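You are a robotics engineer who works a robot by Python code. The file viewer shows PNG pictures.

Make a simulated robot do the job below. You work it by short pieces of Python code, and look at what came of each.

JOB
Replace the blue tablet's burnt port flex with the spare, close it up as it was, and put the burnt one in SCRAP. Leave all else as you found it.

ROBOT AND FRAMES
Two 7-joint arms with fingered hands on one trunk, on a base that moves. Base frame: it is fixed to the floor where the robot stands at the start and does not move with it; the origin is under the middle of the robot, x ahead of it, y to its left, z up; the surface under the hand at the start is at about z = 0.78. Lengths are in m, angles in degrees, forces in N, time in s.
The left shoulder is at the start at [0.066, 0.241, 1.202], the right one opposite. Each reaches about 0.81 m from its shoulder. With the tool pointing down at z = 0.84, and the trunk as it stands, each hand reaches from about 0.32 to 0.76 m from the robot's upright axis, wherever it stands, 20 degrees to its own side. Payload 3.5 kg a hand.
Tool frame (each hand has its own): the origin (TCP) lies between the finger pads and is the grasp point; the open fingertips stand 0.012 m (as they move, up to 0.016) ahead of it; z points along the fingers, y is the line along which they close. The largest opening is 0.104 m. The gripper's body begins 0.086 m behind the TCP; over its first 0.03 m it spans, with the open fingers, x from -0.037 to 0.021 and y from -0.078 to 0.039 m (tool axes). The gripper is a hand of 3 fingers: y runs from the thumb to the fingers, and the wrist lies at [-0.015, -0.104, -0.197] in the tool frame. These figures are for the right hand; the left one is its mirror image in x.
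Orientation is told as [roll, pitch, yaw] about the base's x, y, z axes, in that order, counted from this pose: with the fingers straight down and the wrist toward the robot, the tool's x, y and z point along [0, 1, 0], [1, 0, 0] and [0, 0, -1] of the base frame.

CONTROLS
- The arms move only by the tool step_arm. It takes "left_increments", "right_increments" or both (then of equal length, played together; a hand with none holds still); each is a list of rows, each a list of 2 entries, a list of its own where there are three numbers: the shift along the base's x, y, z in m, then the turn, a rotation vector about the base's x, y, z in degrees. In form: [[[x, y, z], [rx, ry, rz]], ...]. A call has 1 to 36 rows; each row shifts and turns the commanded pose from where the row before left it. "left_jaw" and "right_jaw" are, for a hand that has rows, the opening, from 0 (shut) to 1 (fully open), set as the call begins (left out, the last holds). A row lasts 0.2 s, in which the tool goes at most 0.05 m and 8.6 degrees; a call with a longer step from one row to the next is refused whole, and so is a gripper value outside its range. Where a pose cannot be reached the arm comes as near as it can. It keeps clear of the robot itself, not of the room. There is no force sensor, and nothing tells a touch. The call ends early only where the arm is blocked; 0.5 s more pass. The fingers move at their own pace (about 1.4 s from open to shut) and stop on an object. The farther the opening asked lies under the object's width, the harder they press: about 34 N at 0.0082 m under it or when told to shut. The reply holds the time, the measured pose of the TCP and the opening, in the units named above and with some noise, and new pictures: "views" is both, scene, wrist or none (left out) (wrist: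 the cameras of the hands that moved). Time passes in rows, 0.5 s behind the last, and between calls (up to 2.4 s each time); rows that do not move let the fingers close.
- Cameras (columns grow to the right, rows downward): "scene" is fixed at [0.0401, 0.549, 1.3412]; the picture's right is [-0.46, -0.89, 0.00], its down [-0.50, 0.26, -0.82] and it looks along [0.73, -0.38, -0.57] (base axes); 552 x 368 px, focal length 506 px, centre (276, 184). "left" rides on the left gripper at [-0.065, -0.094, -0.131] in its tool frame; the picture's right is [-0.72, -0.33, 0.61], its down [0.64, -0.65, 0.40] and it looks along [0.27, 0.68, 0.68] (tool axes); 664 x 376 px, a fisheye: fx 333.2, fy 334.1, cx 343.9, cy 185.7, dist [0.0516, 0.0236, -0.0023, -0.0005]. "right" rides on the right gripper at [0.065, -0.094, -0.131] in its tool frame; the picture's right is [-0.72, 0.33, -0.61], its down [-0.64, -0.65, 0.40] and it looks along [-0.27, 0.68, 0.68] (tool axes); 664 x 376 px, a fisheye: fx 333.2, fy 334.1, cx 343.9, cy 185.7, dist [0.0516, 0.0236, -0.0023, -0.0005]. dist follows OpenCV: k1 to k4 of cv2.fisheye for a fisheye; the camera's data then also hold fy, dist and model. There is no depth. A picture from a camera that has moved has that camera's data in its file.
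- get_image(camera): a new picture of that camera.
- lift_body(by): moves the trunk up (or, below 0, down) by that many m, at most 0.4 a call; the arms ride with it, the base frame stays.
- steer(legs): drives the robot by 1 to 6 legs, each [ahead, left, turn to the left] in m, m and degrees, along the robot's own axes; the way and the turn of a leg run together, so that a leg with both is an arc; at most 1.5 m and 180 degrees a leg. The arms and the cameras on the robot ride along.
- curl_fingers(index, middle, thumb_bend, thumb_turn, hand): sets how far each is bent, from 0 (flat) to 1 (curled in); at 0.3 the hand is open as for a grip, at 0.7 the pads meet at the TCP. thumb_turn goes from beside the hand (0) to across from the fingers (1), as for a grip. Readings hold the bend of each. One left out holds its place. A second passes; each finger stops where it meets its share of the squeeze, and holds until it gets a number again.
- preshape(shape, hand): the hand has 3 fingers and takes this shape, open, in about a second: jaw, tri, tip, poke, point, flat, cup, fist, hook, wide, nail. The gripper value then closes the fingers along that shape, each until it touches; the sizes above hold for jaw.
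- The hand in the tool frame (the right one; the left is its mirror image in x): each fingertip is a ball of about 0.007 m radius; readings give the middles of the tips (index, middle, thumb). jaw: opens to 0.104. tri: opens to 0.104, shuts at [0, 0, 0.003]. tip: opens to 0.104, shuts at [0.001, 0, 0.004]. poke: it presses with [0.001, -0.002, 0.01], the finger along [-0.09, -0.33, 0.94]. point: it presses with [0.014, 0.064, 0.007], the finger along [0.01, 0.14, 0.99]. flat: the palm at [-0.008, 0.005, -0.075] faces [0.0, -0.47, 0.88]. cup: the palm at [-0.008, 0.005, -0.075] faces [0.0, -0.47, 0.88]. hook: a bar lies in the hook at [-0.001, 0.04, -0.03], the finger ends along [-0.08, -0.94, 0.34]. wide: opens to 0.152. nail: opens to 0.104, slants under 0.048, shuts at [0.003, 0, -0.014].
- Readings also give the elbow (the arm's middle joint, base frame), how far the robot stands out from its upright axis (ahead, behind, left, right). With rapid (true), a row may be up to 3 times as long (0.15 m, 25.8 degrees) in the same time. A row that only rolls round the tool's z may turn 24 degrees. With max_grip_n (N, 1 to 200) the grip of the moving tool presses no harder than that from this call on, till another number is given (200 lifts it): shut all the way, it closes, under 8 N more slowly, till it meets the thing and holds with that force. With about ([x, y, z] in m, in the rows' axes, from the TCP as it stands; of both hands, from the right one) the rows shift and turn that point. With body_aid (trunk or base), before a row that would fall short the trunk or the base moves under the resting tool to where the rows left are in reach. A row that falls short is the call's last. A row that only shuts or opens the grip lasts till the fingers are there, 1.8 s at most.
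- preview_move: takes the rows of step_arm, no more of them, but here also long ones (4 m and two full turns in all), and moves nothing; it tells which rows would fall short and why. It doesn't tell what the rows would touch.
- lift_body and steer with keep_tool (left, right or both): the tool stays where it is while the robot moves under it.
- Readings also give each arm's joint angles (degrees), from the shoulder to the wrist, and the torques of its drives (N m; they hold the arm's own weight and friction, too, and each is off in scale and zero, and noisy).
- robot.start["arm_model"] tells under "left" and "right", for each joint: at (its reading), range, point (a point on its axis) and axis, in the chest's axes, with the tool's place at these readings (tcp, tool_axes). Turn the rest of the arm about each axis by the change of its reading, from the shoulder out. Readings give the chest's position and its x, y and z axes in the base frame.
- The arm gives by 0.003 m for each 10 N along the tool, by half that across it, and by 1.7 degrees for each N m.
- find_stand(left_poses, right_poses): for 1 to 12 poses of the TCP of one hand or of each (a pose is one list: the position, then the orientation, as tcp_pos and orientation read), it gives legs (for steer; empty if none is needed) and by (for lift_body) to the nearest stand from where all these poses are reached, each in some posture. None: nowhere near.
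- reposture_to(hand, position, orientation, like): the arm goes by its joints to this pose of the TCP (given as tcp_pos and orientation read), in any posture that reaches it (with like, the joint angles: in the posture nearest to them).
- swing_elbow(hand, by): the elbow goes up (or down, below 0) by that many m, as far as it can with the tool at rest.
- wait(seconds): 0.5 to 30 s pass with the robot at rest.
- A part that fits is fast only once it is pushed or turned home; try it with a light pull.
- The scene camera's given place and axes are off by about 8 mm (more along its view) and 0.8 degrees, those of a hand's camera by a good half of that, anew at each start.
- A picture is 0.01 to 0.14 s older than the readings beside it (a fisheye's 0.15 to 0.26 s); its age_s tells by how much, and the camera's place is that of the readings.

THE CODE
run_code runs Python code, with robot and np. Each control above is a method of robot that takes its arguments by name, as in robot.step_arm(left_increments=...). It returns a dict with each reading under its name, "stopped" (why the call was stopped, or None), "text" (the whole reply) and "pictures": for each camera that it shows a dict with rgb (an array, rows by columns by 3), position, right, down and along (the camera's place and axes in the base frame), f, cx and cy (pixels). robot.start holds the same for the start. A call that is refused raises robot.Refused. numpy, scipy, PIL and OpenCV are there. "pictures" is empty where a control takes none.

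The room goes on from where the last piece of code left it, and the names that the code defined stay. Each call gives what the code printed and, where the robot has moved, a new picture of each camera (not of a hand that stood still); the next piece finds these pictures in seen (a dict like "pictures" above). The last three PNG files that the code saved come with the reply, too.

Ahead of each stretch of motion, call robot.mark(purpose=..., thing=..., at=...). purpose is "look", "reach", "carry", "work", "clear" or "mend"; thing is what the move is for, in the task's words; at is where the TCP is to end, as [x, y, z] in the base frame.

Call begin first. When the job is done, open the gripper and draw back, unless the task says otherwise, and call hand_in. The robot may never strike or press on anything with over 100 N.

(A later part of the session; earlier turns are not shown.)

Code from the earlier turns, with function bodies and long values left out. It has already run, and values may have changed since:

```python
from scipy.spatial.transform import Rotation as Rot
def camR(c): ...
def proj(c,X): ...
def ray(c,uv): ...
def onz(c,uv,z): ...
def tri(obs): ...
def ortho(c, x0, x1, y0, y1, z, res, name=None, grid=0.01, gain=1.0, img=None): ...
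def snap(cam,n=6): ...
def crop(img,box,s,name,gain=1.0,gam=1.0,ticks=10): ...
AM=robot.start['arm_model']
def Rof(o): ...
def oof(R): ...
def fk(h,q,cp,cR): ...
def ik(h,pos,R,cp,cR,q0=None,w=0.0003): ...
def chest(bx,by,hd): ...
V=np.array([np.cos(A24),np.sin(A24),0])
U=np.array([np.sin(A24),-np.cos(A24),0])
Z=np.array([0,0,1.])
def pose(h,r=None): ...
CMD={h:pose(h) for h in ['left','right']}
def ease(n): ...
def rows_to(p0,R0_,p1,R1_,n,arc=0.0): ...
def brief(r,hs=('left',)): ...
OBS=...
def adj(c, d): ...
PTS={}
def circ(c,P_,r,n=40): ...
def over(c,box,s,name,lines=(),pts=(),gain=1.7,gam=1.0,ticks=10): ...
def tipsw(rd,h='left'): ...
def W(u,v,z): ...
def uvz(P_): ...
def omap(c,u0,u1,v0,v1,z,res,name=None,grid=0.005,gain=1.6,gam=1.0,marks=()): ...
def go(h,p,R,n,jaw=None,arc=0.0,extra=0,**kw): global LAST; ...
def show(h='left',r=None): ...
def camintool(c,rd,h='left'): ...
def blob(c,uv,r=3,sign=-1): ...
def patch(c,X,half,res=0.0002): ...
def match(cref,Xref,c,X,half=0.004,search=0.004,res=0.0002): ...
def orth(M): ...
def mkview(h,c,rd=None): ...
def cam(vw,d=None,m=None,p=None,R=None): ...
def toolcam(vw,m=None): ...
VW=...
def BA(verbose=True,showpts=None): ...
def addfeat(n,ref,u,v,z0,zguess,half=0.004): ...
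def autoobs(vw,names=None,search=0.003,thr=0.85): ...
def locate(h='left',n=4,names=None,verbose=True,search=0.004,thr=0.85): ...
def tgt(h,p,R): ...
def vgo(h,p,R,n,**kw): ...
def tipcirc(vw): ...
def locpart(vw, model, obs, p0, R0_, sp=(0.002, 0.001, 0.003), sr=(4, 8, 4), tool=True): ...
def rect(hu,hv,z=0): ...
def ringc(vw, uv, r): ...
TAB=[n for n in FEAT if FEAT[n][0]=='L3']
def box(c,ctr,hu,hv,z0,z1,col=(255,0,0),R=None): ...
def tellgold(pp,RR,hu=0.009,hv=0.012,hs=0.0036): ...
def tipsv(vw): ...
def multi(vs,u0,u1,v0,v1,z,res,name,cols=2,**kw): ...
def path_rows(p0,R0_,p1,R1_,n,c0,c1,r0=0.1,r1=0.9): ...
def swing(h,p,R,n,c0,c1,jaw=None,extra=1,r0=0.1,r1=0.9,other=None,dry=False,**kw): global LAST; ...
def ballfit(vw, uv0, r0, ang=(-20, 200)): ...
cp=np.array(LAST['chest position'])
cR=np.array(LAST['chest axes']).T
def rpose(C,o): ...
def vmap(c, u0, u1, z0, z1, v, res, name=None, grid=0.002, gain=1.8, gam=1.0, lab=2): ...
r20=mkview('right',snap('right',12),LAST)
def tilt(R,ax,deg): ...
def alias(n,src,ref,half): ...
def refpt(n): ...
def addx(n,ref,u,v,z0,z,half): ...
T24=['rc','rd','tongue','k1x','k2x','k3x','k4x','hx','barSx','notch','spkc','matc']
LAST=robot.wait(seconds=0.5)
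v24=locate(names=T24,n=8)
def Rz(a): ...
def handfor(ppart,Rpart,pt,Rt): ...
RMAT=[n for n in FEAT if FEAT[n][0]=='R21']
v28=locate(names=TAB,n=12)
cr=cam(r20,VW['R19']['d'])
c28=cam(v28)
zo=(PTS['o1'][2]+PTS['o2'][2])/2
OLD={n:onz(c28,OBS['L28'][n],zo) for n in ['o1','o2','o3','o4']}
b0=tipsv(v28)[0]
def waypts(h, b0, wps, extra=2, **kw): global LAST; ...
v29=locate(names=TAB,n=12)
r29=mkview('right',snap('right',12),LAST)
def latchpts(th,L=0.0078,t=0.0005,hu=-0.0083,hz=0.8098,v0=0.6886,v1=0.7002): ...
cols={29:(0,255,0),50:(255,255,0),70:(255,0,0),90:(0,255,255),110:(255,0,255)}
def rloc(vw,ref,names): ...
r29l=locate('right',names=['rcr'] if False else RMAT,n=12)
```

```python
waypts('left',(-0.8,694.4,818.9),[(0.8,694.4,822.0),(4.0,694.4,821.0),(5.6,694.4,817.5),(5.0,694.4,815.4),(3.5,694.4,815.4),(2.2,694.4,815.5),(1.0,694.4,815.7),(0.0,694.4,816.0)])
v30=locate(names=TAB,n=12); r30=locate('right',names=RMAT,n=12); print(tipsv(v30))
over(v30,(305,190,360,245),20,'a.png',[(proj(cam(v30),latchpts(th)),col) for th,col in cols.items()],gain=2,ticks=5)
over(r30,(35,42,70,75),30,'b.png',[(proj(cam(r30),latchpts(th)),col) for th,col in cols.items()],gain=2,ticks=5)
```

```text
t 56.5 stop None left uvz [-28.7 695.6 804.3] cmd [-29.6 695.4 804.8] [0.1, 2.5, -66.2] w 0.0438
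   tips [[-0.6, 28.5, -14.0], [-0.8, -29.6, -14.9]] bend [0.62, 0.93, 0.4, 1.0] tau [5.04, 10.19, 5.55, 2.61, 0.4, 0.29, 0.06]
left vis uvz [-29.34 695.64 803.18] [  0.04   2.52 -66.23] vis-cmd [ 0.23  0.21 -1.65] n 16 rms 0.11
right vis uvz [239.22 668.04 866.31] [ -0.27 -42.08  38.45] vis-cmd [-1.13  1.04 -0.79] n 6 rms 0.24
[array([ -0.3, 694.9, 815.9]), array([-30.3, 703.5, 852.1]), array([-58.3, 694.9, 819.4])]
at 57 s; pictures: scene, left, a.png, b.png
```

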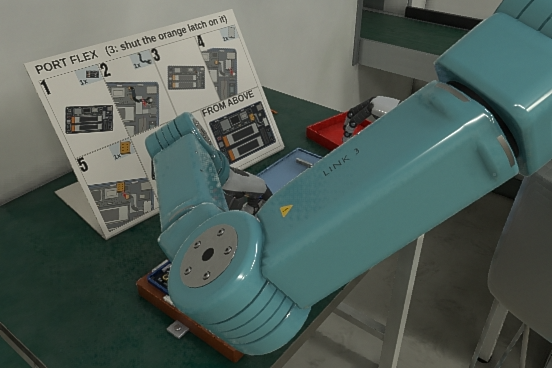

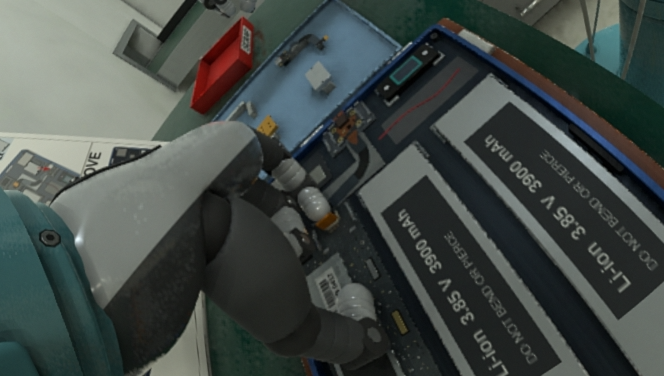

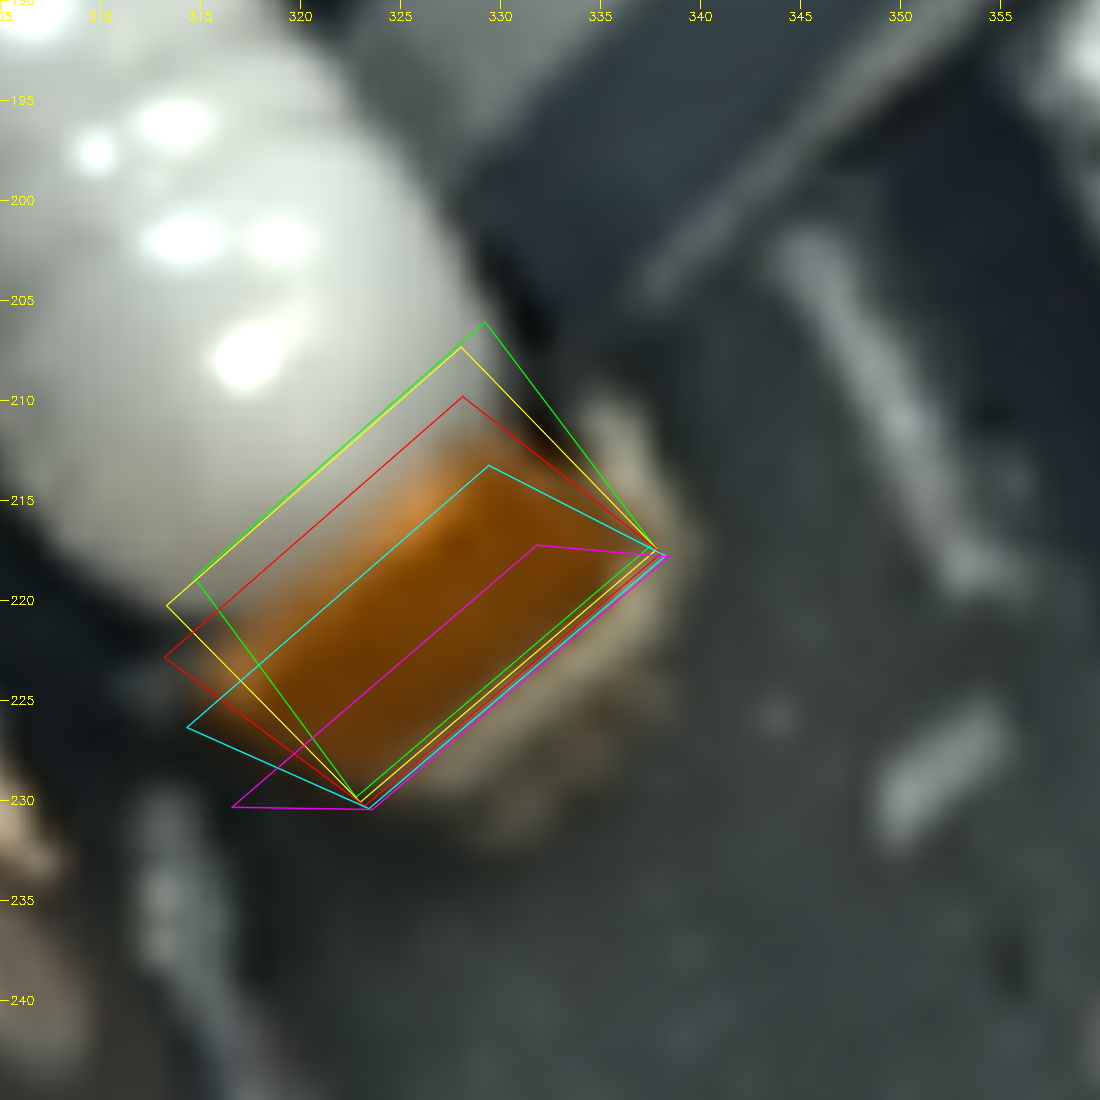

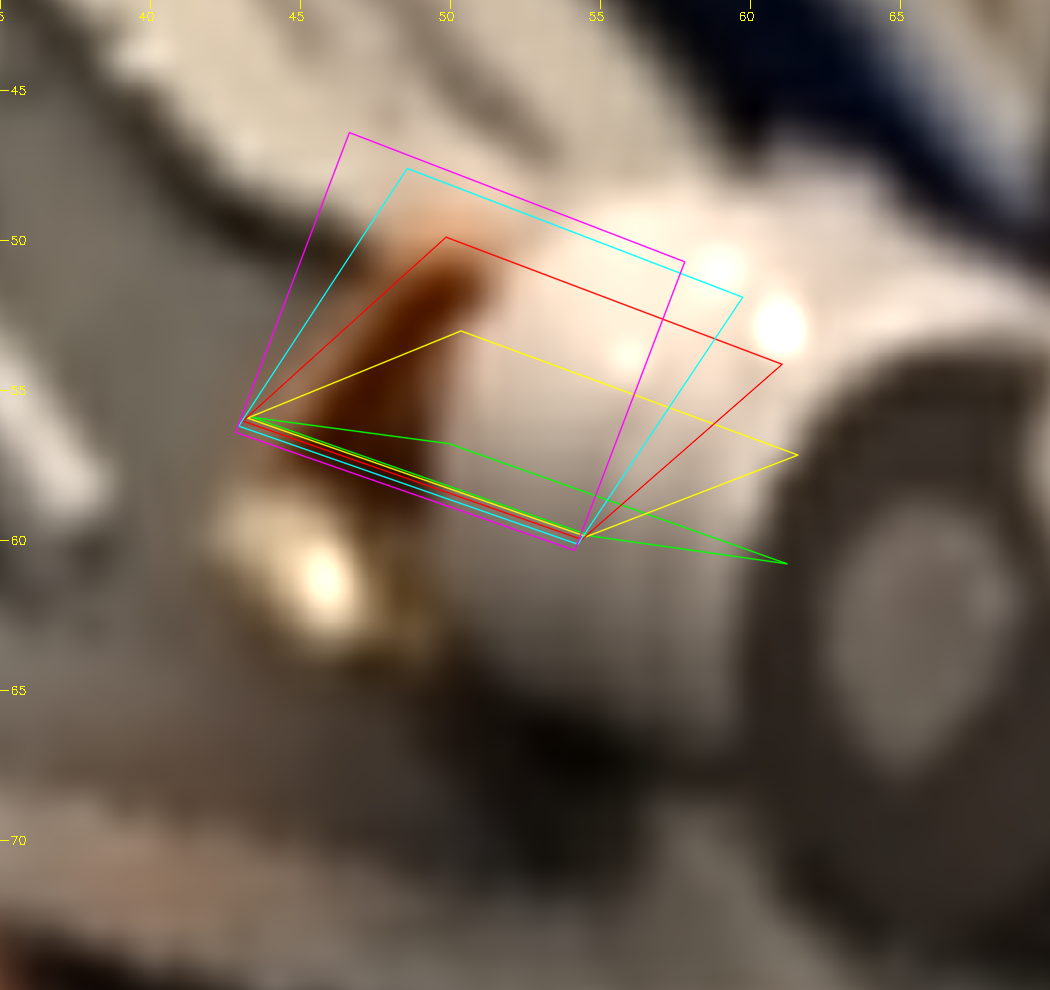

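```python
waypts('left',(0,694.4,816.0),[(-0.8,694.4,816.3),(-1.6,694.4,816.6)],extra=1)
v31=locate(names=TAB,n=8); r31=locate('right',names=RMAT,n=12); print(tipsv(v31))
over(v31,(305,190,360,245),20,'a.png',[(proj(cam(v31),latchpts(th)),col) for th,col in cols.items()],gain=2,ticks=5)
over(r31,(35,42,70,75),30,'b.png',[(proj(cam(r31),latchpts(th)),col) for th,col in cols.items()],gain=2,ticks=5)
```

```text
t 57.2 stop None left uvz [-31.4 695.5 805.5] cmd [-31.2 695.4 805.4] [0.2, 2.5, -66.2] w 0.0431
   tips [[-0.6, 28.5, -14.0], [-0.8, -29.6, -14.9]] bend [0.62, 0.93, 0.4, 1.0] tau [4.38, 10.27, 5.7, 2.25, 0.5, 0.19, -0.02]
left vis uvz [-31.17 695.66 803.79] [  0.14   2.54 -66.17] vis-cmd [-0.01  0.23 -1.63] n 17 rms 0.20
right vis uvz [239.24 667.99 866.38] [ -0.29 -42.13  38.46] vis-cmd [-1.11  0.99 -0.72] n 6 rms 0.22
[array([ -2.1, 694.9, 816.5]), array([-32.1, 703.4, 852.7]), array([-60.1, 694.9, 820. ])]
at 58 s; pictures: scene, a.png, b.png
```

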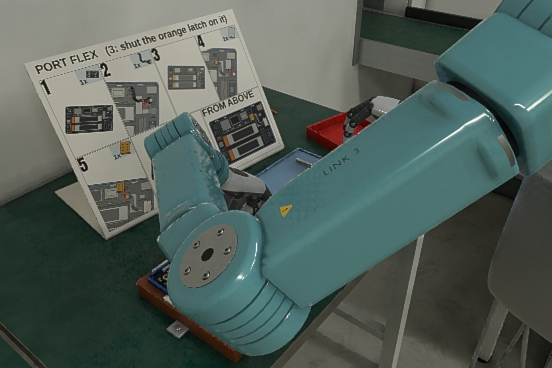

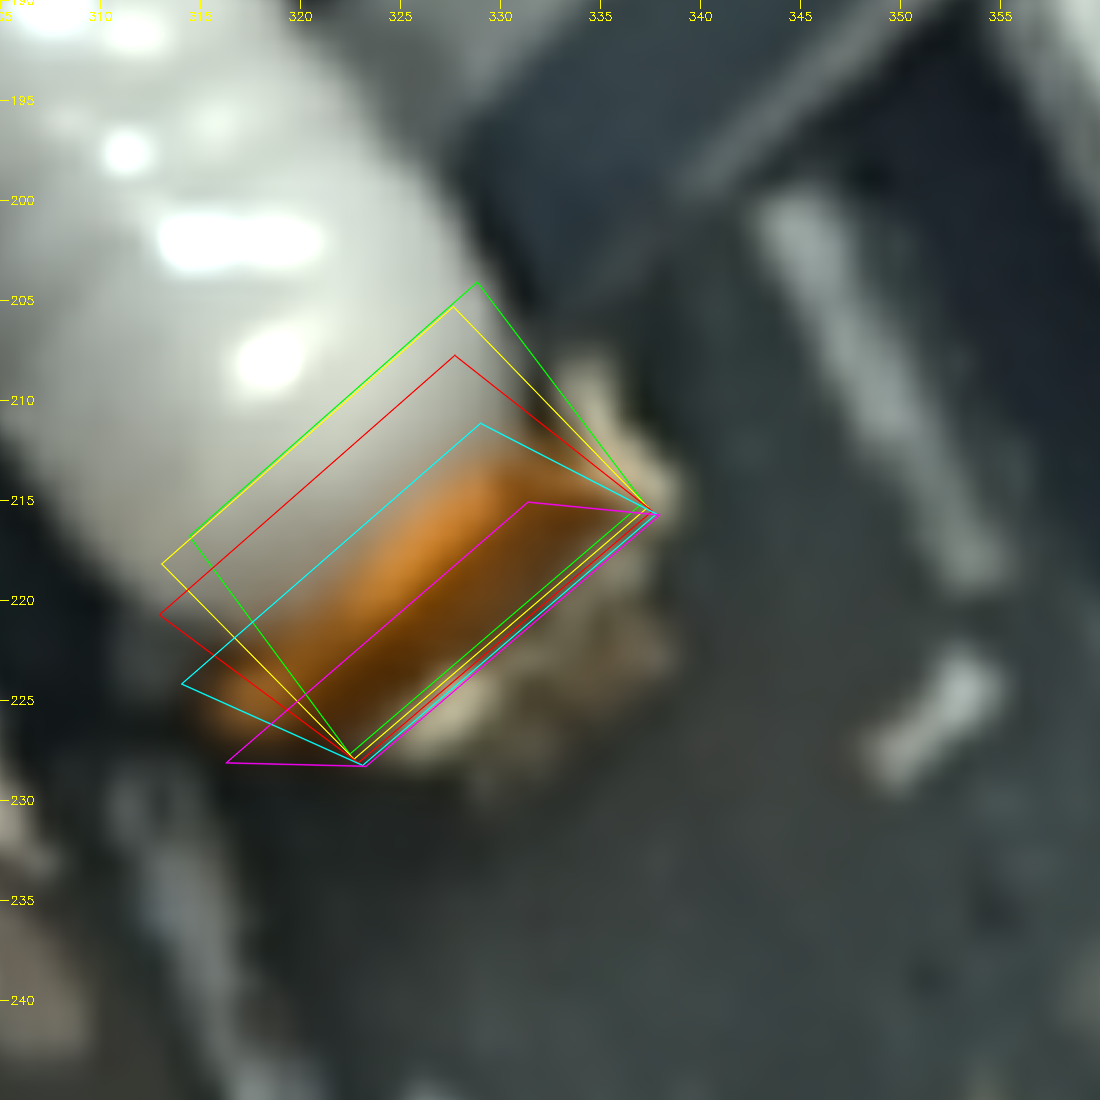

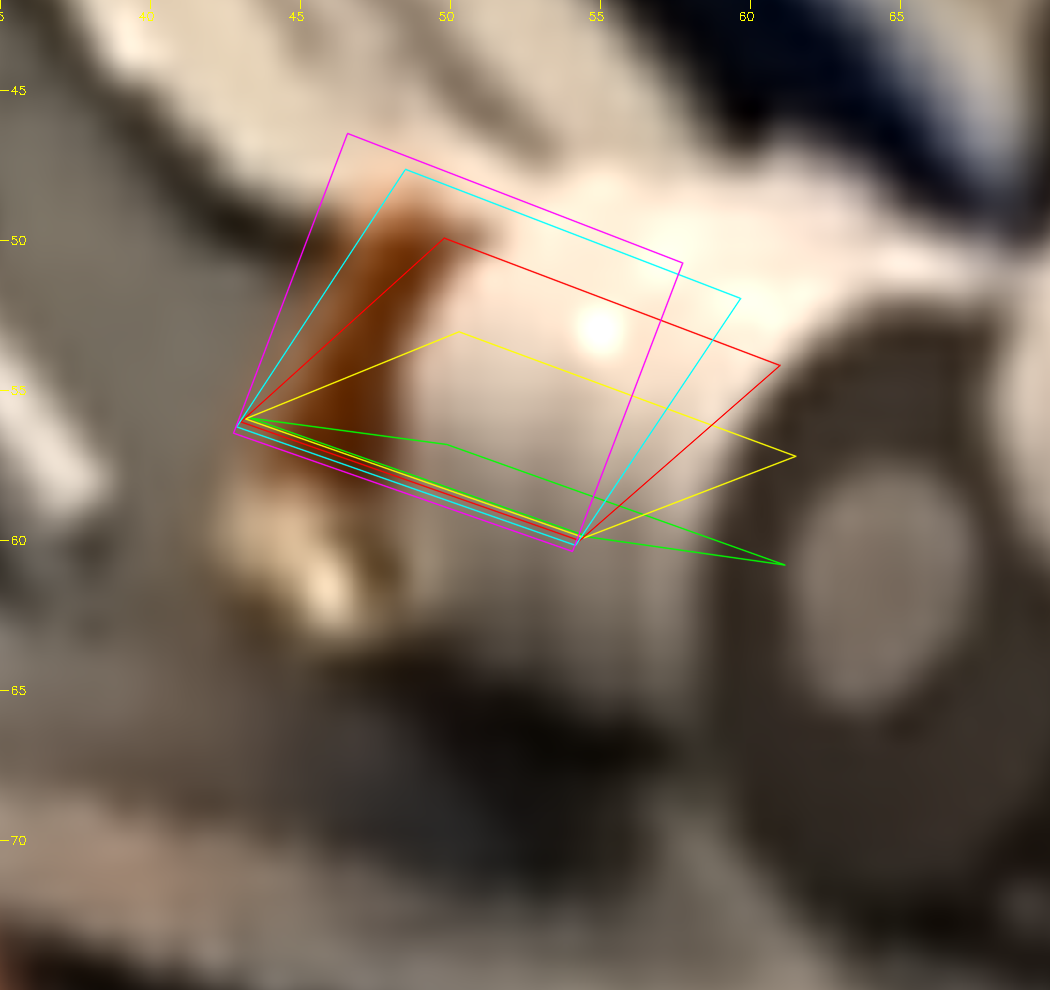

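```python
def scan(h,p,R,cp,cR):
    rg=np.array(AM[h]['range']); best=[]
    for q0 in ([40,35,-20,80,40,-80,20.],[70,10,-100,60,60,-90,150],[10,10,-10,100,-20,-90,60],[60,40,-70,80,60,-60,0],[50,-5,-50,50,20,-90,120],[60,0,-80,50,0,-70,60]):
        q,e,J=ik(h,p,R,cp,cR,q0=np.array(q0,float),w=0.001)
        m=np.minimum(q-rg[:,0],rg[:,1]-q).min(); best.append((e>0.001,-m,e,q,J[3]))
    best.sort(key=lambda t:t[:3]); b=best[0]; return 'margin %.0f err %.4f q %s elbow %s'%(-b[1],b[2],b[3].round(),b[4].round(2))
HT=W(0.027,0.6573,0.803); HM=W(0.2229,0.6585,0.787)
for st in [(0.1999,-0.0455,-0.1)]:
    cp_,cR_=chest(*st); print(st,cp_)
    for h in ['left','right']:
        for lean in [0,-10,10,-20,20]:
            Rt=tilt(Rof([0,0,24]),[0,1,0],lean); Rm_=tilt(Rof([0,0,114]),[0,1,0],lean)
            print(h,lean,'z axis uvz',uvz(Rt[:,2]).round(2),'\n   tablet',scan(h,HT,Rt,cp_,cR_),'\n   mat   ',scan(h,HM,Rm_,cp_,cR_))
```

```text
(0.1999, -0.0455, -0.1) [ 0.2476 -0.0492  1.2057]
left 0 z axis uvz [ 0.  0. -1.] 
   tablet margin 18 err 0.0000 q [ 29.  59. -57. 126.  12. -81.  88.] elbow [0.35 0.44 1.05] 
   mat    margin 3 err 0.0000 q [  78.   -2. -105.   48.   77. -103.  169.] elbow [0.55 0.15 1.1 ]
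left -10 z axis uvz [ 0.17 -0.   -0.98] 
   tablet margin 18 err 0.0000 q [ 10.  59. -36. 126.  11. -69.  84.] elbow [0.3  0.44 1.03] 
   mat    margin 0 err 0.0000 q [  39.  -22.  -15.   58.  -44. -115.  133.] elbow [0.44 0.07 0.98]
left 10 z axis uvz [-0.17  0.   -0.98] 
   tablet margin 21 err 0.0000 q [ 47.  56. -76. 123.  15. -92.  90.] elbow [0.4  0.42 1.06] 
   mat    margin 10 err 0.0000 q [  76.   -7. -102.   32.   79. -105.  153.] elbow [0.54 0.13 1.09]
left -20 z axis uvz [ 0.34 -0.   -0.94] 
   tablet margin 19 err 0.0000 q [ -4.  57. -22. 125.  13. -55.  83.] elbow [0.26 0.44 1.03] 
   mat    margin 0 err 0.0000 q [  35.  -19.  -26.   63.  -41. -115.  141.] elbow [0.42 0.08 0.97]
left 20 z axis uvz [-0.34  0.   -0.94] 
   tablet margin 23 err 0.0000 q [  4.   5. -11. 119. -31. -92.  22.] elbow [0.28 0.21 0.9 ] 
   mat    margin 9 err 0.0025 q [  73.  -14.  -86.   12.   65. -106.  135.] elbow [0.53 0.09 1.09]
right 0 z axis uvz [ 0.  0. -1.] 
   tablet margin 0 err 0.0137 q [ 56. -23. -90.  58.  13. -55.  71.] elbow [ 0.47 -0.15  1.03] 
   mat    margin 1 err 0.0016 q [ 70. -22. -67.  12.  92. -68. -94.] elbow [ 0.51 -0.15  1.09]
right -10 z axis uvz [ 0.17 -0.   -0.98] 
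   tablet margin 0 err 0.0191 q [ 55. -23. -90.  60.   8. -57.  68.] elbow [ 0.46 -0.15  1.02] 
   mat    margin 16 err 0.0000 q [ 65.  -7. -75.  44.  90. -58. -81.] elbow [ 0.52 -0.23  1.05]
right 10 z axis uvz [-0.17  0.   -0.98] 
   tablet margin 0 err 0.0080 q [ 58. -23. -90.  56.  18. -51.  74.] elbow [ 0.47 -0.15  1.03] 
   mat    margin 1 err 0.0075 q [ 71. -22. -68.  11.  92. -69. -89.] elbow [ 0.51 -0.15  1.09]
right -20 z axis uvz [ 0.34 -0.   -0.94] 
   tablet margin 0 err 0.0242 q [ 53. -23. -90.  62.   2. -60.  64.] elbow [ 0.46 -0.15  1.02] 
   mat    margin 24 err 0.0000 q [ 61.   1. -75.  60.  81. -50. -77.] elbow [ 0.52 -0.27  1.03]
right 20 z axis uvz [-0.34  0.   -0.94] 
   tablet margin 0 err 0.0020 q [ 59. -23. -90.  54.  24. -46.  75.] elbow [ 0.48 -0.15  1.04] 
   mat    margin 2 err 0.0133 q [ 71. -21. -69.  11.  94. -69. -84.] elbow [ 0.51 -0.15  1.09]
at 58 s; pictures: none, as the robot has not moved
```

```python
def P6(p,R): return list(np.round(p,4))+list(np.round(oof(R),1))
HL=W(0.2235,0.7585,0.787)
ps=[P6(HT,Rof([0,0,24])),P6(HM,Rof([0,0,114]))]
print(robot.find_stand(left_poses=ps)['text'])
print(robot.find_stand(left_poses=ps+[P6(HL,Rof([0,0,114]))])['text'])
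for st in [(0.1999,-0.0455,-0.1),(0.245,-0.045,0),(0.24,-0.08,0),(0.25,-0.07,10),(0.23,-0.10,10),(0.26,-0.06,5)]:
    cp_,cR_=chest(*st); cp_=cp_+[-0.001,0.005,-0.001]; print(st,'edge dist %.3f'%(0.512-np.array([st[0],st[1],0])@V))
    for nm,p,yaw in [('hump',HT,24),('spare',HM,114),('Lrest',HL,114),('gold',W(-0.008,0.698,0.803),-66),('scrap',np.array([0.83,-0.035,0.80]),-10),('scrap',np.array([0.83,-0.035,0.80]),60)]:
        print('   ',nm,scan('left',p,Rof([0,0,yaw]),cp_,cR_))
```

```text
legs: [[0.0, -0.075, 0.0]]
by: -0.1
legs: [[0.15, -0.075, 0.0]]
by: 0.0
(0.1999, -0.0455, -0.1) edge dist 0.348
    hump margin 18 err 0.0000 q [ 31.  59. -58. 126.  12. -82.  88.] elbow [0.35 0.44 1.04]
    spare margin 4 err 0.0000 q [  78.   -3. -104.   47.   76. -103.  168.] elbow [0.55 0.15 1.09]
    Lrest margin 9 err 0.0061 q [ 74. -13. -73.  11.  39. -93. 141.] elbow [0.53 0.1  1.09]
    gold margin 51 err 0.0000 q [ 24.  60. -30.  93.  93. -59. -59.] elbow [0.34 0.45 1.05]
    scrap margin 27 err 0.0000 q [ 67.   4. -76.  54.  31. -54.  50.] elbow [0.53 0.19 1.06]
    scrap margin 0 err 0.0082 q [ 74. -23. -89.  13.  37. -71. 110.] elbow [0.51 0.05 1.1 ]
(0.245, -0.045, 0) edge dist 0.306
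    hump margin 11 err 0.0000 q [ 13.  58. -45. 133.   5. -85.  85.] elbow [0.35 0.44 1.03]
    spare margin 0 err 0.0106 q [  69.  -23.  -90.    7.   57. -111.  150.] elbow [0.55 0.05 1.08]
    Lrest margin 13 err 0.0000 q [  73.   -8.  -88.   23.   56. -102.  149.] elbow [0.58 0.12 1.08]
    gold margin 41 err 0.0000 q [ 10.  65. -21. 103.  92. -55. -58.] elbow [0.34 0.47 1.07]
    scrap margin 33 err 0.0000 q [ 63.  10. -76.  71.  25. -62.  57.] elbow [0.56 0.22 1.04]
    scrap margin 0 err 0.0013 q [ 73. -23. -89.  19.  37. -83. 113.] elbow [0.55 0.05 1.09]
(0.24, -0.08, 0) edge dist 0.325
    hump margin 12 err 0.0000 q [ 13.  66. -45. 132.   9. -77.  87.] elbow [0.34 0.43 1.06]
    spare margin 0 err 0.0017 q [  68.   10.  -86.   68.   60. -115.  172.] elbow [0.57 0.19 1.05]
    Lrest margin 13 err 0.0000 q [  75.   -1.  -94.   32.   62. -102.  151.] elbow [0.58 0.13 1.09]
    gold margin 47 err 0.0000 q [  8.  64. -16.  97.  96. -60. -65.] elbow [0.34 0.43 1.06]
    scrap margin 38 err 0.0000 q [ 61.  15. -73.  74.  26. -61.  54.] elbow [0.55 0.21 1.03]
    scrap margin 8 err 0.0000 q [ 71. -15. -83.  31.  30. -88. 112.] elbow [0.56 0.06 1.08]
(0.25, -0.07, 10) edge dist 0.312
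    hump margin 17 err 0.0000 q [ 31.  54. -60. 127.  10. -81.  81.] elbow [0.33 0.42 1.03]
    spare margin 1 err 0.0000 q [  77.   -8. -106.   54.   75. -105.  171.] elbow [0.56 0.16 1.09]
    Lrest margin 2 err 0.0041 q [ 72. -21. -77.  12.  39. -94. 140.] elbow [0.54 0.09 1.09]
    gold margin 51 err 0.0000 q [ 36.  57. -44.  93.  93. -61. -62.] elbow [0.33 0.44 1.05]
    scrap margin 22 err 0.0000 q [ 66.  -1. -80.  60.  30. -56.  50.] elbow [0.53 0.19 1.05]
    scrap margin 0 err 0.0066 q [ 71. -23. -90.  30.  32. -79. 113.] elbow [0.53 0.08 1.08]
(0.23, -0.1, 10) edge dist 0.343
    hump margin 22 err 0.0000 q [ 35.  57. -60. 122.  15. -75.  79.] elbow [0.31 0.4  1.04]
    spare margin 7 err 0.0000 q [  77.   -5. -104.   51.   72. -104.  165.] elbow [0.54 0.14 1.09]
    Lrest margin 5 err 0.0059 q [ 73. -18. -75.  11.  37. -91. 137.] elbow [0.53 0.08 1.09]
    gold margin 50 err 0.0000 q [ 40.  55. -43.  83.  96. -65. -69.] elbow [0.33 0.4  1.05]
    scrap margin 24 err 0.0000 q [ 67.   1. -78.  56.  33. -53.  45.] elbow [0.52 0.17 1.05]
    scrap margin 0 err 0.0064 q [ 72. -23. -90.  23.  34. -74. 109.] elbow [0.52 0.05 1.09]
(0.26, -0.06, 5) edge dist 0.299
    hump margin 12 err 0.0000 q [ 18.  57. -50. 132.   6. -83.  82.] elbow [0.34 0.43 1.03]
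    spare margin 0 err 0.0018 q [  68.    1.  -89.   63.   60. -115.  172.] elbow [0.57 0.18 1.05]
    Lrest margin 9 err 0.0000 q [  72.  -14.  -85.   19.   50. -102.  146.] elbow [0.57 0.11 1.08]
    gold margin 44 err 0.0000 q [ 20.  63. -31. 100.  93. -58. -60.] elbow [0.34 0.45 1.06]
    scrap margin 29 err 0.0000 q [ 63.   6. -78.  70.  26. -61.  55.] elbow [0.56 0.22 1.04]
    scrap margin 0 err 0.0018 q [ 72. -23. -90.  26.  35. -84. 113.] elbow [0.56 0.06 1.09]
at 58 s; pictures: scene
```

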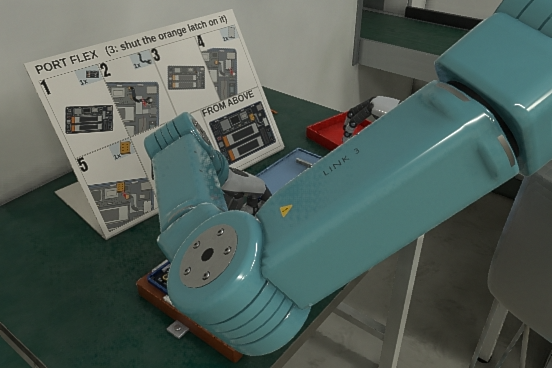

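```python
def chain(h,wps,start=None):
    p,R=start or CMD[h]; rows=[]
    for p1,R1_,n in wps:
        rv=Rot.from_matrix(R1_@R.T).as_rotvec(degrees=True)
        rows+=[[((p1-p)/n).tolist(),(rv/n).tolist()]]*n; p,R=p1,R1_
    return rows
for ly,lx in [(0,0),(6,0),(0,-4),(0,4),(6,4),(6,-4)]:
    def RR_(yaw): return tilt(tilt(Rof([0,0,yaw]),[0,1,0],ly),[1,0,0],lx)
    wps=[(HT+0.02*Z,RR_(24),4),(HT,RR_(24),1),(HT+0.04*Z,RR_(24),1),(W(0.16,0.70,0.84),RR_(40),3),(W(0.2,0.67,0.84),RR_(80),4),(HM+0.03*Z,RR_(114),5),(HM,RR_(114),2)]
    print(ly,lx,scan('left',HM,RR_(114),cp,cR)); print('   ',robot.preview_move(left_increments=chain('left',wps))['text'])
```

```text
0 0 margin 4 err 0.0000 q [  78.   -3. -104.   46.   76. -104.  168.] elbow [0.55 0.15 1.09]
    every row is in reach
left fingertips at the last pose, as now bent (base frame): [[0.681, 0.091, 0.8], [0.686, 0.057, 0.834], [0.705, 0.037, 0.801]]
6 0 margin 11 err 0.0000 q [  77.   -6. -103.   37.   78. -104.  159.] elbow [0.54 0.14 1.09]
    every row is in reach
left fingertips at the last pose, as now bent (base frame): [[0.682, 0.091, 0.8], [0.691, 0.059, 0.835], [0.706, 0.038, 0.801]]
0 -4 margin 8 err 0.0000 q [  75.   -8. -102.   37.   71. -107.  163.] elbow [0.54 0.12 1.09]
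    every row is in reach
left fingertips at the last pose, as now bent (base frame): [[0.681, 0.09, 0.802], [0.687, 0.054, 0.834], [0.705, 0.036, 0.799]]
0 4 margin 1 err 0.0000 q [  79.    1. -104.   54.   77. -101.  171.] elbow [0.55 0.17 1.1 ]
    left hand would fall short: row 20 (row 20: the arm would meet the other arm; short by 0.014 m and 0.0 degrees; the last pose is in reach with the trunk moved by -0.05 m; with body_aid the robot looks for a place from which the rows are in reach)
left fingertips at the last pose, as now bent (base frame): [[0.68, 0.092, 0.798], [0.685, 0.06, 0.834], [0.704, 0.038, 0.803]]
6 4 margin 9 err 0.0000 q [  79.   -1. -104.   46.   82. -101.  163.] elbow [0.55 0.16 1.1 ]
    every row is in reach
left fingertips at the last pose, as now bent (base frame): [[0.682, 0.092, 0.798], [0.689, 0.062, 0.835], [0.706, 0.039, 0.803]]
6 -4 margin 7 err 0.0000 q [  73.  -13.  -96.   23.   67. -108.  151.] elbow [0.53 0.1  1.08]
    every row is in reach
left fingertips at the last pose, as now bent (base frame): [[0.683, 0.091, 0.802], [0.692, 0.056, 0.834], [0.706, 0.037, 0.799]]
at 58 s; pictures: scene
```

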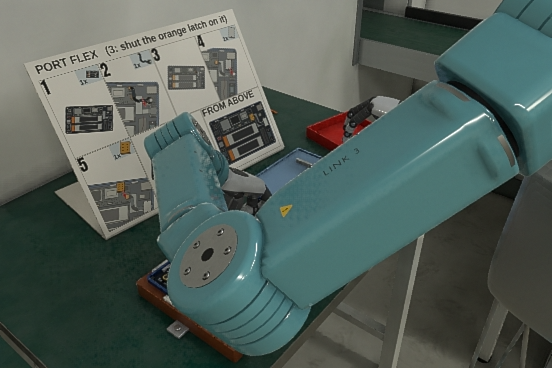

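```python
for ly in [-4,-8,-12]:
    R_=tilt(Rof([0,0,114]),[0,1,0],ly); print('left L-rest',ly,scan('left',HL,R_,cp,cR)); print('     above',scan('left',HL+0.015*Z,R_,cp,cR)); print('     spare',scan('left',HM,R_,cp,cR))
for lx in [3,6]:
    R_=tilt(tilt(Rof([0,0,114]),[0,1,0],-4),[1,0,0],lx); print('left L-rest lx',lx,scan('left',HL,R_,cp,cR))
for ly in [-20,-30,-40]:
    R_=tilt(Rof([0,0,114]),[0,1,0],ly); print('right L-rest',ly,scan('right',HL,R_,cp,cR))
for yaw in [20,40,60,80]: print('right scrap',yaw,scan('right',np.array([0.83,-0.035,0.80]),Rof([0,0,yaw]),cp,cR))
print(uvz([0.83,-0.035,0.8]))
```

```text
left L-rest -4 margin 9 err 0.0048 q [ 73. -14. -72.  11.  35. -93. 144.] elbow [0.53 0.1  1.09]
     above margin 9 err 0.0038 q [ 75. -14. -73.  11.  38. -95. 143.] elbow [0.53 0.1  1.1 ]
     spare margin 0 err 0.0000 q [  74.   -2.  -97.   51.   66. -107.  172.] elbow [0.54 0.16 1.08]
left L-rest -8 margin 8 err 0.0034 q [ 72. -15. -70.  12.  31. -93. 147.] elbow [0.53 0.09 1.09]
     above margin 8 err 0.0024 q [ 74. -15. -71.  12.  33. -95. 146.] elbow [0.53 0.09 1.1 ]
     spare margin 0 err 0.0000 q [  67.   -1.  -83.   54.   48. -113.  172.] elbow [0.53 0.16 1.05]
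left L-rest -12 margin 8 err 0.0021 q [ 71. -15. -68.  12.  26. -93. 150.] elbow [0.53 0.09 1.09]
     above margin 7 err 0.0012 q [ 73. -16. -70.  12.  28. -95. 149.] elbow [0.53 0.09 1.09]
     spare margin 0 err 0.0000 q [  39.  -22.  -18.   57.  -42. -115.  135.] elbow [0.44 0.08 0.98]
left L-rest lx 3 margin 10 err 0.0033 q [ 73. -13. -71.  12.  37. -92. 143.] elbow [0.53 0.1  1.09]
left L-rest lx 6 margin 10 err 0.0018 q [ 73. -12. -69.  12.  36. -92. 143.] elbow [0.53 0.11 1.09]
right L-rest -20 margin 1 err 0.0104 q [  69.  -22.  -65.   11.   93.  -44. -110.] elbow [ 0.51 -0.15  1.08]
right L-rest -30 margin 2 err 0.0040 q [  67.  -21.  -62.   12.   94.  -42. -119.] elbow [ 0.51 -0.15  1.08]
right L-rest -40 margin 10 err 0.0000 q [  62.  -13.  -68.   28.   95.  -36. -117.] elbow [ 0.51 -0.19  1.05]
right scrap 20 margin 25 err 0.0000 q [ 68.   2. -76.  50.  38. -48.  36.] elbow [ 0.53 -0.27  1.06]
right scrap 40 margin 25 err 0.0000 q [ 69.   2. -73.  43.  60. -42.  -1.] elbow [ 0.54 -0.27  1.06]
right scrap 60 margin 13 err 0.0001 q [ 73.  -9. -62.  15.  83. -47. -53.] elbow [ 0.54 -0.21  1.09]
right scrap 80 margin 9 err 0.0067 q [ 73. -10. -57.  11.  87. -52. -77.] elbow [ 0.54 -0.21  1.1 ]
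[0.3696 0.744  0.8   ]
at 58 s; pictures: none, as the robot has not moved
```

```python
RH=tilt(Rof([0.3,0.1,24.1]),[1,0,0],-1.0)
pH=W(0.0250,0.6577,0.813)-W(0.0010,-0.0005,-0.0012)
robot.mark(purpose="reach",thing="burnt port flex, by its hump",at=W(0.025,0.6577,0.802).tolist())
p0,R0c=CMD['left']
pre=[[W(0.003,0,0.0005).tolist(),[0,0,0]],[W(0.003,0,0.005).tolist(),[0,0,0]]]
p1=p0+W(0.006,0,0.0055)
rows=pre+path_rows(p1,R0c,pH,RH,14,W(0.003,0,0.028),0.015*Z,0.06,1.0)+[[[0,0,0],[0,0,0]]]*2
print([(uvz(q)*1000).round().astype(int).tolist() for q in p0+np.cumsum([r[0] for r in rows],0)],max(np.linalg.norm(r[1]) for r in rows))
print(robot.preview_move(left_increments=rows)['text'])
LAST=robot.step_arm(left_increments=rows); CMD['left']=(pH,RH); show(); print(LAST['left_joint angles'],LAST['left_elbow'])
v32=locate(names=T24,n=10); r32=locate('right',names=RMAT,n=12); print(tipsv(v32),list(v32['obs']))
over(v32,(290,190,420,330),8,'a.png',tipcirc(v32),gain=2)
over(r32,(0,20,110,120),11,'b.png',[(proj(cam(r32),latchpts(97)),(0,255,0))],gain=1.9)
```

```text
[[-28, 695, 806], [-25, 695, 811], [-25, 695, 814], [-24, 695, 817], [-21, 693, 821], [-18, 691, 824], [-13, 687, 827], [-6, 682, 829], [1, 677, 829], [7, 671, 828], [13, 667, 826], [18, 663, 823], [21, 660, 820], [23, 659, 818], [24, 658, 816], [24, 658, 814], [24, 658, 814], [24, 658, 814]] 8.00356402012167
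every row is in reach
left fingertips at the last pose, as now bent (base frame): [[0.637, 0.256, 0.828], [0.603, 0.251, 0.861], [0.583, 0.232, 0.828]]
t 61.3 stop None left uvz [ 24.1 658.2 813.6] cmd [ 24.  658.2 814.2] [0.6, -0.9, 24.2] w 0.043
   tips [[-0.6, 28.5, -14.0], [-0.8, -29.6, -14.9]] bend [0.62, 0.93, 0.4, 1.0] tau [3.31, 4.17, 2.47, 3.93, -0.25, 0.58, 0.01]
[1.0, 26.0, -12.4, 127.6, -3.2, -87.3, 45.8] [0.2668, 0.3226, 0.9266]
left vis uvz [ 25.32 657.6  813.24] [ 0.56 -1.02 24.07] vis-cmd [ 1.32 -0.6  -0.96] n 7 rms 0.10
right vis uvz [239.27 667.88 866.39] [ -0.3  -42.14  38.43] vis-cmd [-1.08  0.88 -0.71] n 6 rms 0.16
[array([ 26. , 685.8, 827.7]), array([ 17.9, 653.6, 862. ]), array([ 26.3, 627.7, 827.6])] ['tongue', 'k1x', 'k2x', 'k3x', 'k4x', 'hx', 'matc']
at 61 s; pictures: scene, left, a.png, b.png
```

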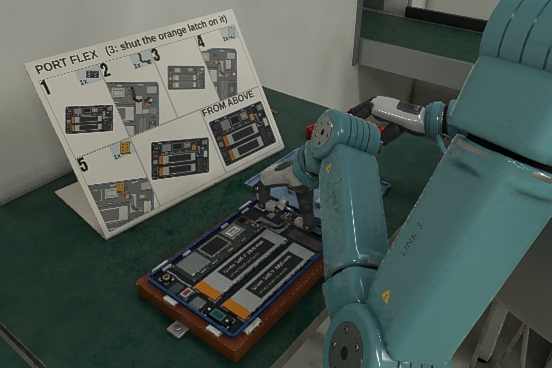

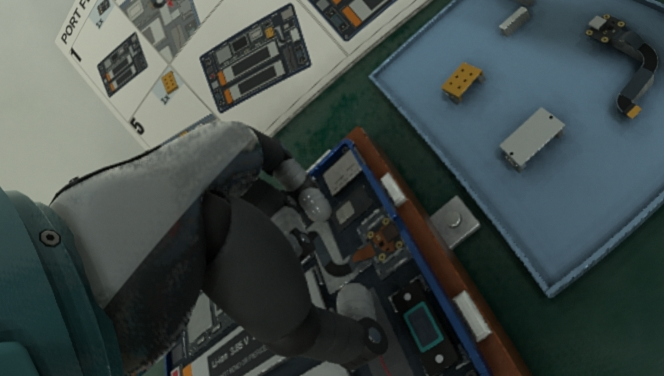

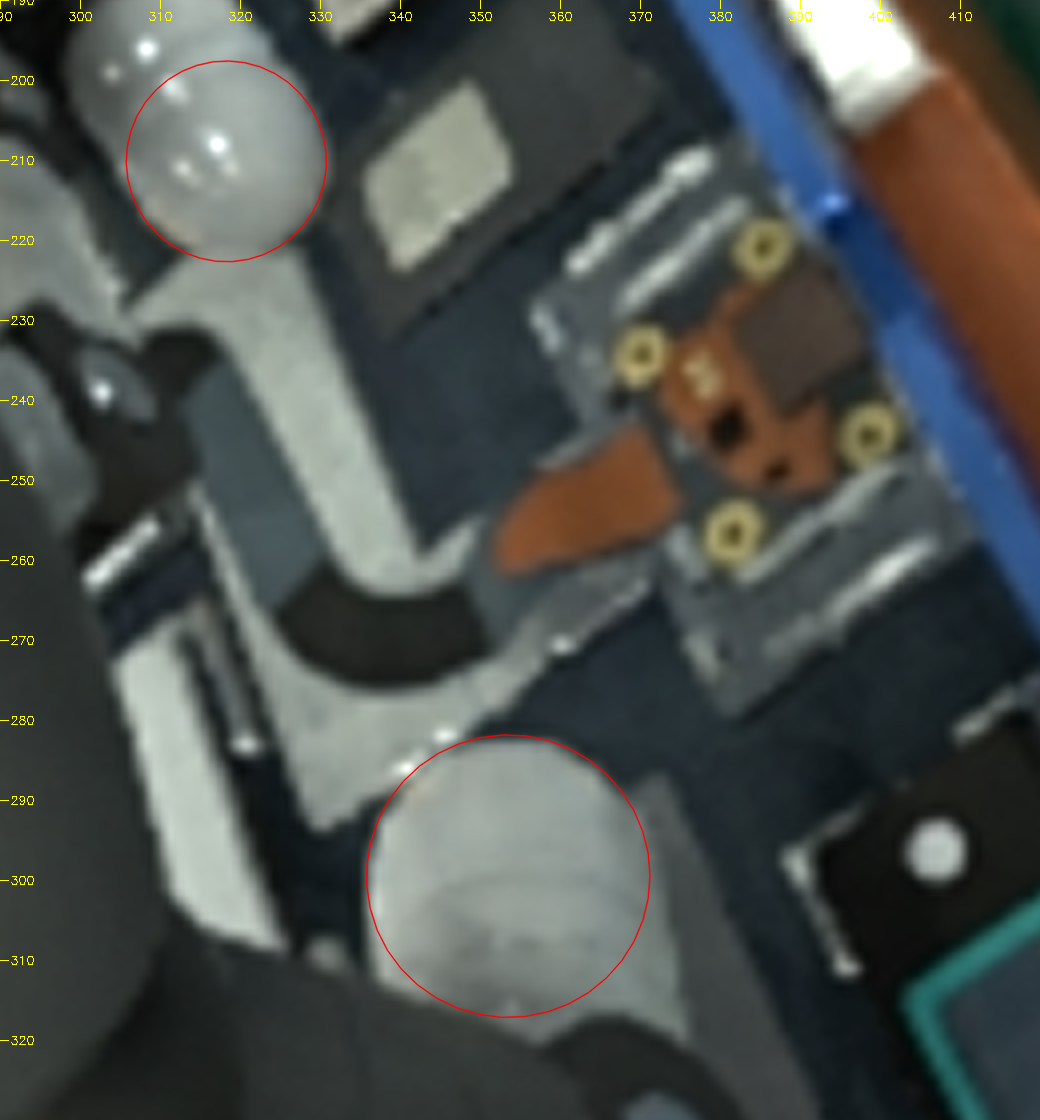

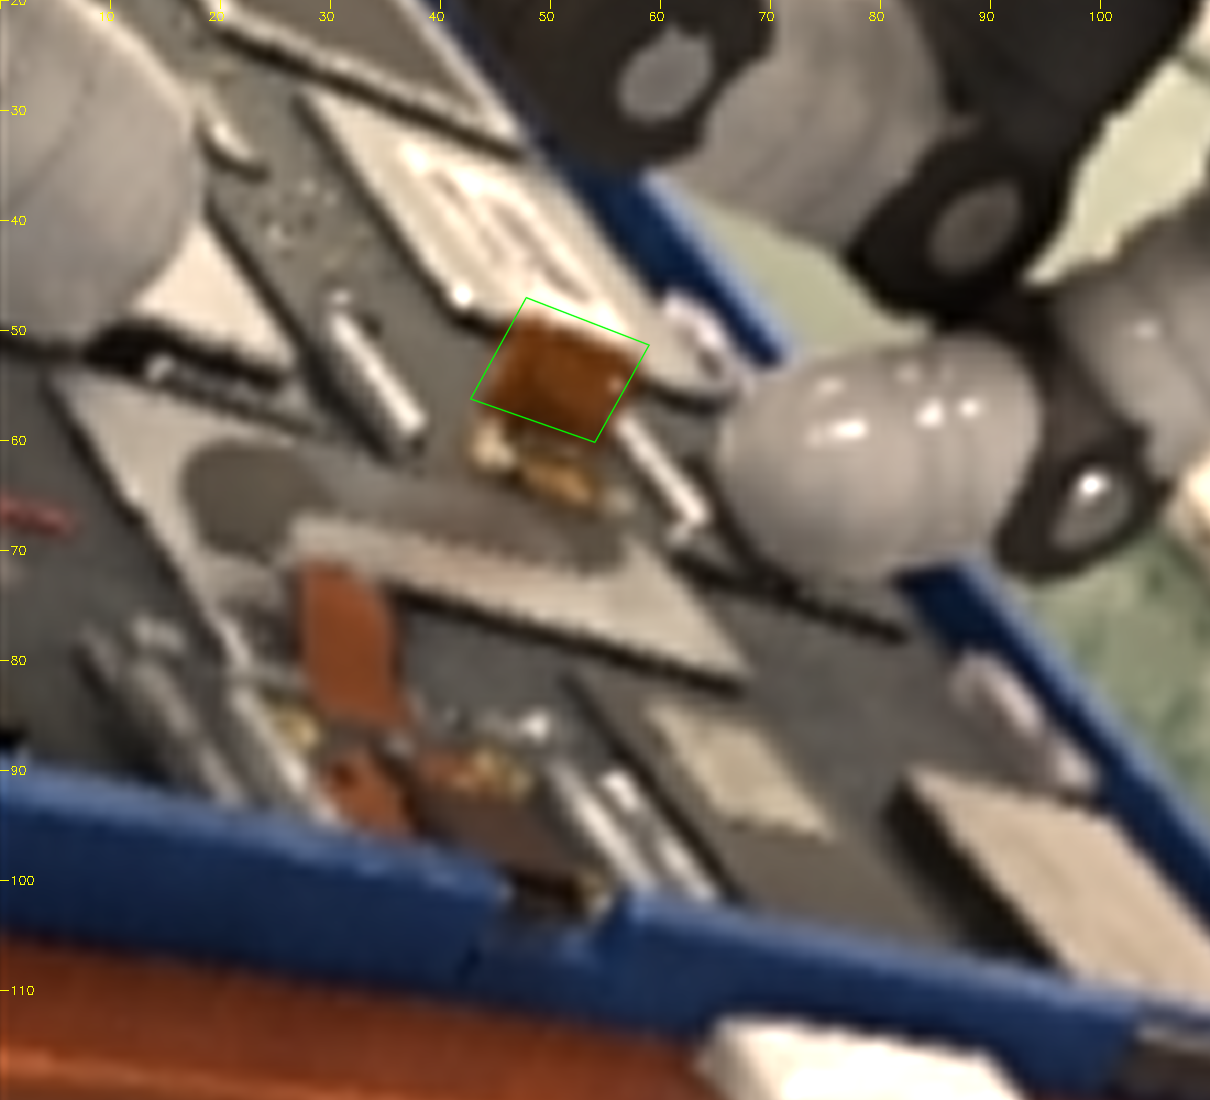

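```python
VW['L32']=v32; OBS['L32']={(k[:-1] if k in('k1x','k2x','k3x','k4x') else k):uv for k,uv in v32['obs'].items() if k in('tongue','k1x','k2x','k3x','k4x')}
OBS['L32'].update({n:tuple(blob(v32,uv,2)) for n,uv in dict(o1=(385.4,220.8),o2=(398.7,244.3),o3=(370.3,234.3),o4=(381.6,256.6)).items()})
OBS['L32']['s1']=tuple(blob(v32,(407.2,296.2),6,1)); OBS['L32']['hB']=v32['obs']['hx']
OBS['L32'].update(autoobs(v32,['chip','spk','s2b'],thr=0.8)); print(OBS['L32'])
BA(showpts=['o1','o2','o3','o4','s1','k1','k2','k3','k4','chip','tongue'])
print(uvz(cam(v32)['p']))
omap(cam(v32),-0.01,0.075,0.59,0.72,0.8082,0.0001,'a.png',gain=2.2)
vmap(cam(r20,VW['R19']['d']),0.010,0.045,0.802,0.818,0.6534,0.00003,'b.png',grid=0.001,gain=2.2)
```

```text
{'tongue': (np.float64(633.7556419715057), np.float64(111.64326833799967)), 'k1': (np.float64(589.0417509217309), np.float64(32.19476889412144)), 'k2': (np.float64(606.1093664228633), np.float64(16.020028664520737)), 'k3': (np.float64(604.3147817777855), np.float64(38.999322686012505)), 'k4': (np.float64(620.5249949292784), np.float64(23.56618798700032)), 'o1': (np.float64(385.42960078433686), np.float64(220.71820944616425)), 'o2': (np.float64(398.4696878601077), np.float64(244.50175360150396)), 'o3': (np.float64(370.4063685841609), np.float64(234.39570867671338)), 'o4': (np.float64(381.5983788622752), np.float64(256.65159880051857)), 's1': (np.float64(407.11415795415843), np.float64(296.2775583557992)), 'hB': (np.float64(456.32291758962486), np.float64(76.39744886903777)), 'chip': (np.float64(344.9967210501542), np.float64(211.77473569346068)), 'spk': (np.float64(422.445752873037), np.float64(325.9926356393537))}
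cost 138.08466620573228
left [ 0.01  0.46 -0.29] [ 0.1 -4.4 -4.1] sd [0.3 0.3 0.5]
right [-0.41  0.23 -0.17] [-5.7 -0.8  7.6] sd [0.6 0.6 0.6]
L0 15 rms 0.21 max 0.56 rc [0.02 0.04 0.05] [-0.2 -0.6 -0.8]
L1 32 rms 0.15 max 0.57 pad2 [0.03 0.02 0.02] [-1.4  0.5 -0. ]
L2 37 rms 0.14 max 0.62 k3 [-0.01 -0.05  0.  ] [ 0.  -0.2  0.5]
R0 28 rms 0.18 max 0.59 pad2 [-0.08  0.1   0.01] [ 0.4 -0.4 -0.4]
R1 12 rms 0.13 max 0.25 rc [-0.02  0.05  0.07] [-0.1 -0.7  0.2]
R2 11 rms 0.23 max 0.67 k3 [ 0.11 -0.03 -0.02] [-0.2  0.3  0.1]
L3 30 rms 0.10 max 0.32 b1 [0.02 0.1  0.03] [ 0.   0.2 -1. ]
L8 9 rms 0.16 max 0.28 barS [ 0.02 -0.02  0.09] [-0.2 -0.2  0.3]
L4 21 rms 0.12 max 0.51 pad2 [-0.1   0.06  0.05] [-0.  -0.6  1.5]
L6 16 rms 0.08 max 0.19 gy [0.01 0.01 0.05] [-0.  -0.7 -0.5]
L7 17 rms 0.08 max 0.31 pad2 [-0.    0.01 -0.1 ] [ 0.2  0.1 -0.9]
L19 9 rms 0.17 max 0.53 pad2 [ 0.01 -0.04  0.01] [0.1 0.4 0.2]
L16 10 rms 0.17 max 0.67 pad2 [ 0.02 -0.04 -0.12] [ 0.2  0.6 -0.1]
L17 10 rms 0.09 max 0.29 b1 [ 0.   -0.06  0.02] [-0.2  0.3  0.2]
R19 11 rms 0.20 max 0.37 k4 [ 0.08 -0.02  0.11] [ 0.1 -0.2  0.2]
L21 18 rms 0.11 max 0.26 port [ 0.01  0.02 -0.05] [-0.5 -0.2  0.1]
R21 18 rms 0.12 max 0.35 port [-0.01 -0.03 -0.25] [-0.2  0.4 -0.4]
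L28 23 rms 0.14 max 0.53 chip [-0.04  0.01  0.08] [-0.   0.7  0.4]
L24 11 rms 0.13 max 0.38 rc [-0.03 -0.02 -0.01] [0.7 0.6 0. ]
L32 13 rms 0.08 max 0.20 spk [-0.02  0.04 -0.18] [ 0.9 -0.2  0.5]
chip [ 31.2 690.4 807.7] sd [0.3 0.3 0.4]
k1 [214.4 682.1 792.3] sd [0.4 0.4 0.5]
k2 [231.  682.  792.3] sd [0.4 0.4 0.5]
k3 [214.9 671.  792.3] sd [0.4 0.4 0.5]
k4 [230.5 670.9 792.3] sd [0.4 0.4 0.5]
o1 [ 50.9 665.6 808.3] sd [0.3 0.3 0.5]
o2 [ 50.9 648.8 808.3] sd [0.3 0.3 0.4]
o3 [ 39.6 665.  808.3] sd [0.3 0.3 0.5]
o4 [ 39.7 649.3 808.3] sd [0.3 0.3 0.5]
s1 [ 43.2 621.9 810.9] sd [0.3 0.3 0.4]
tongue [185.1 627.7 791.8] sd [0.4 0.3 0.5]
[[0.3, 0.2], [0.7, -0.0], [-0.6, -2.5], [-0.0, 0.6], [0.4, 0.1], [1.7, 0.2], [0.7, -1.2], [-1.2, -0.7], [0.2, 1.4], [1.2, 0.2], [0.3, 0.4], [0.1, -0.1], [-0.3, -0.3], [-1.0, -2.6], [-1.0, -1.1], [0.1, -0.3]]
[0.025  0.658  0.8133]
at 61 s; pictures: a.png, b.png
```

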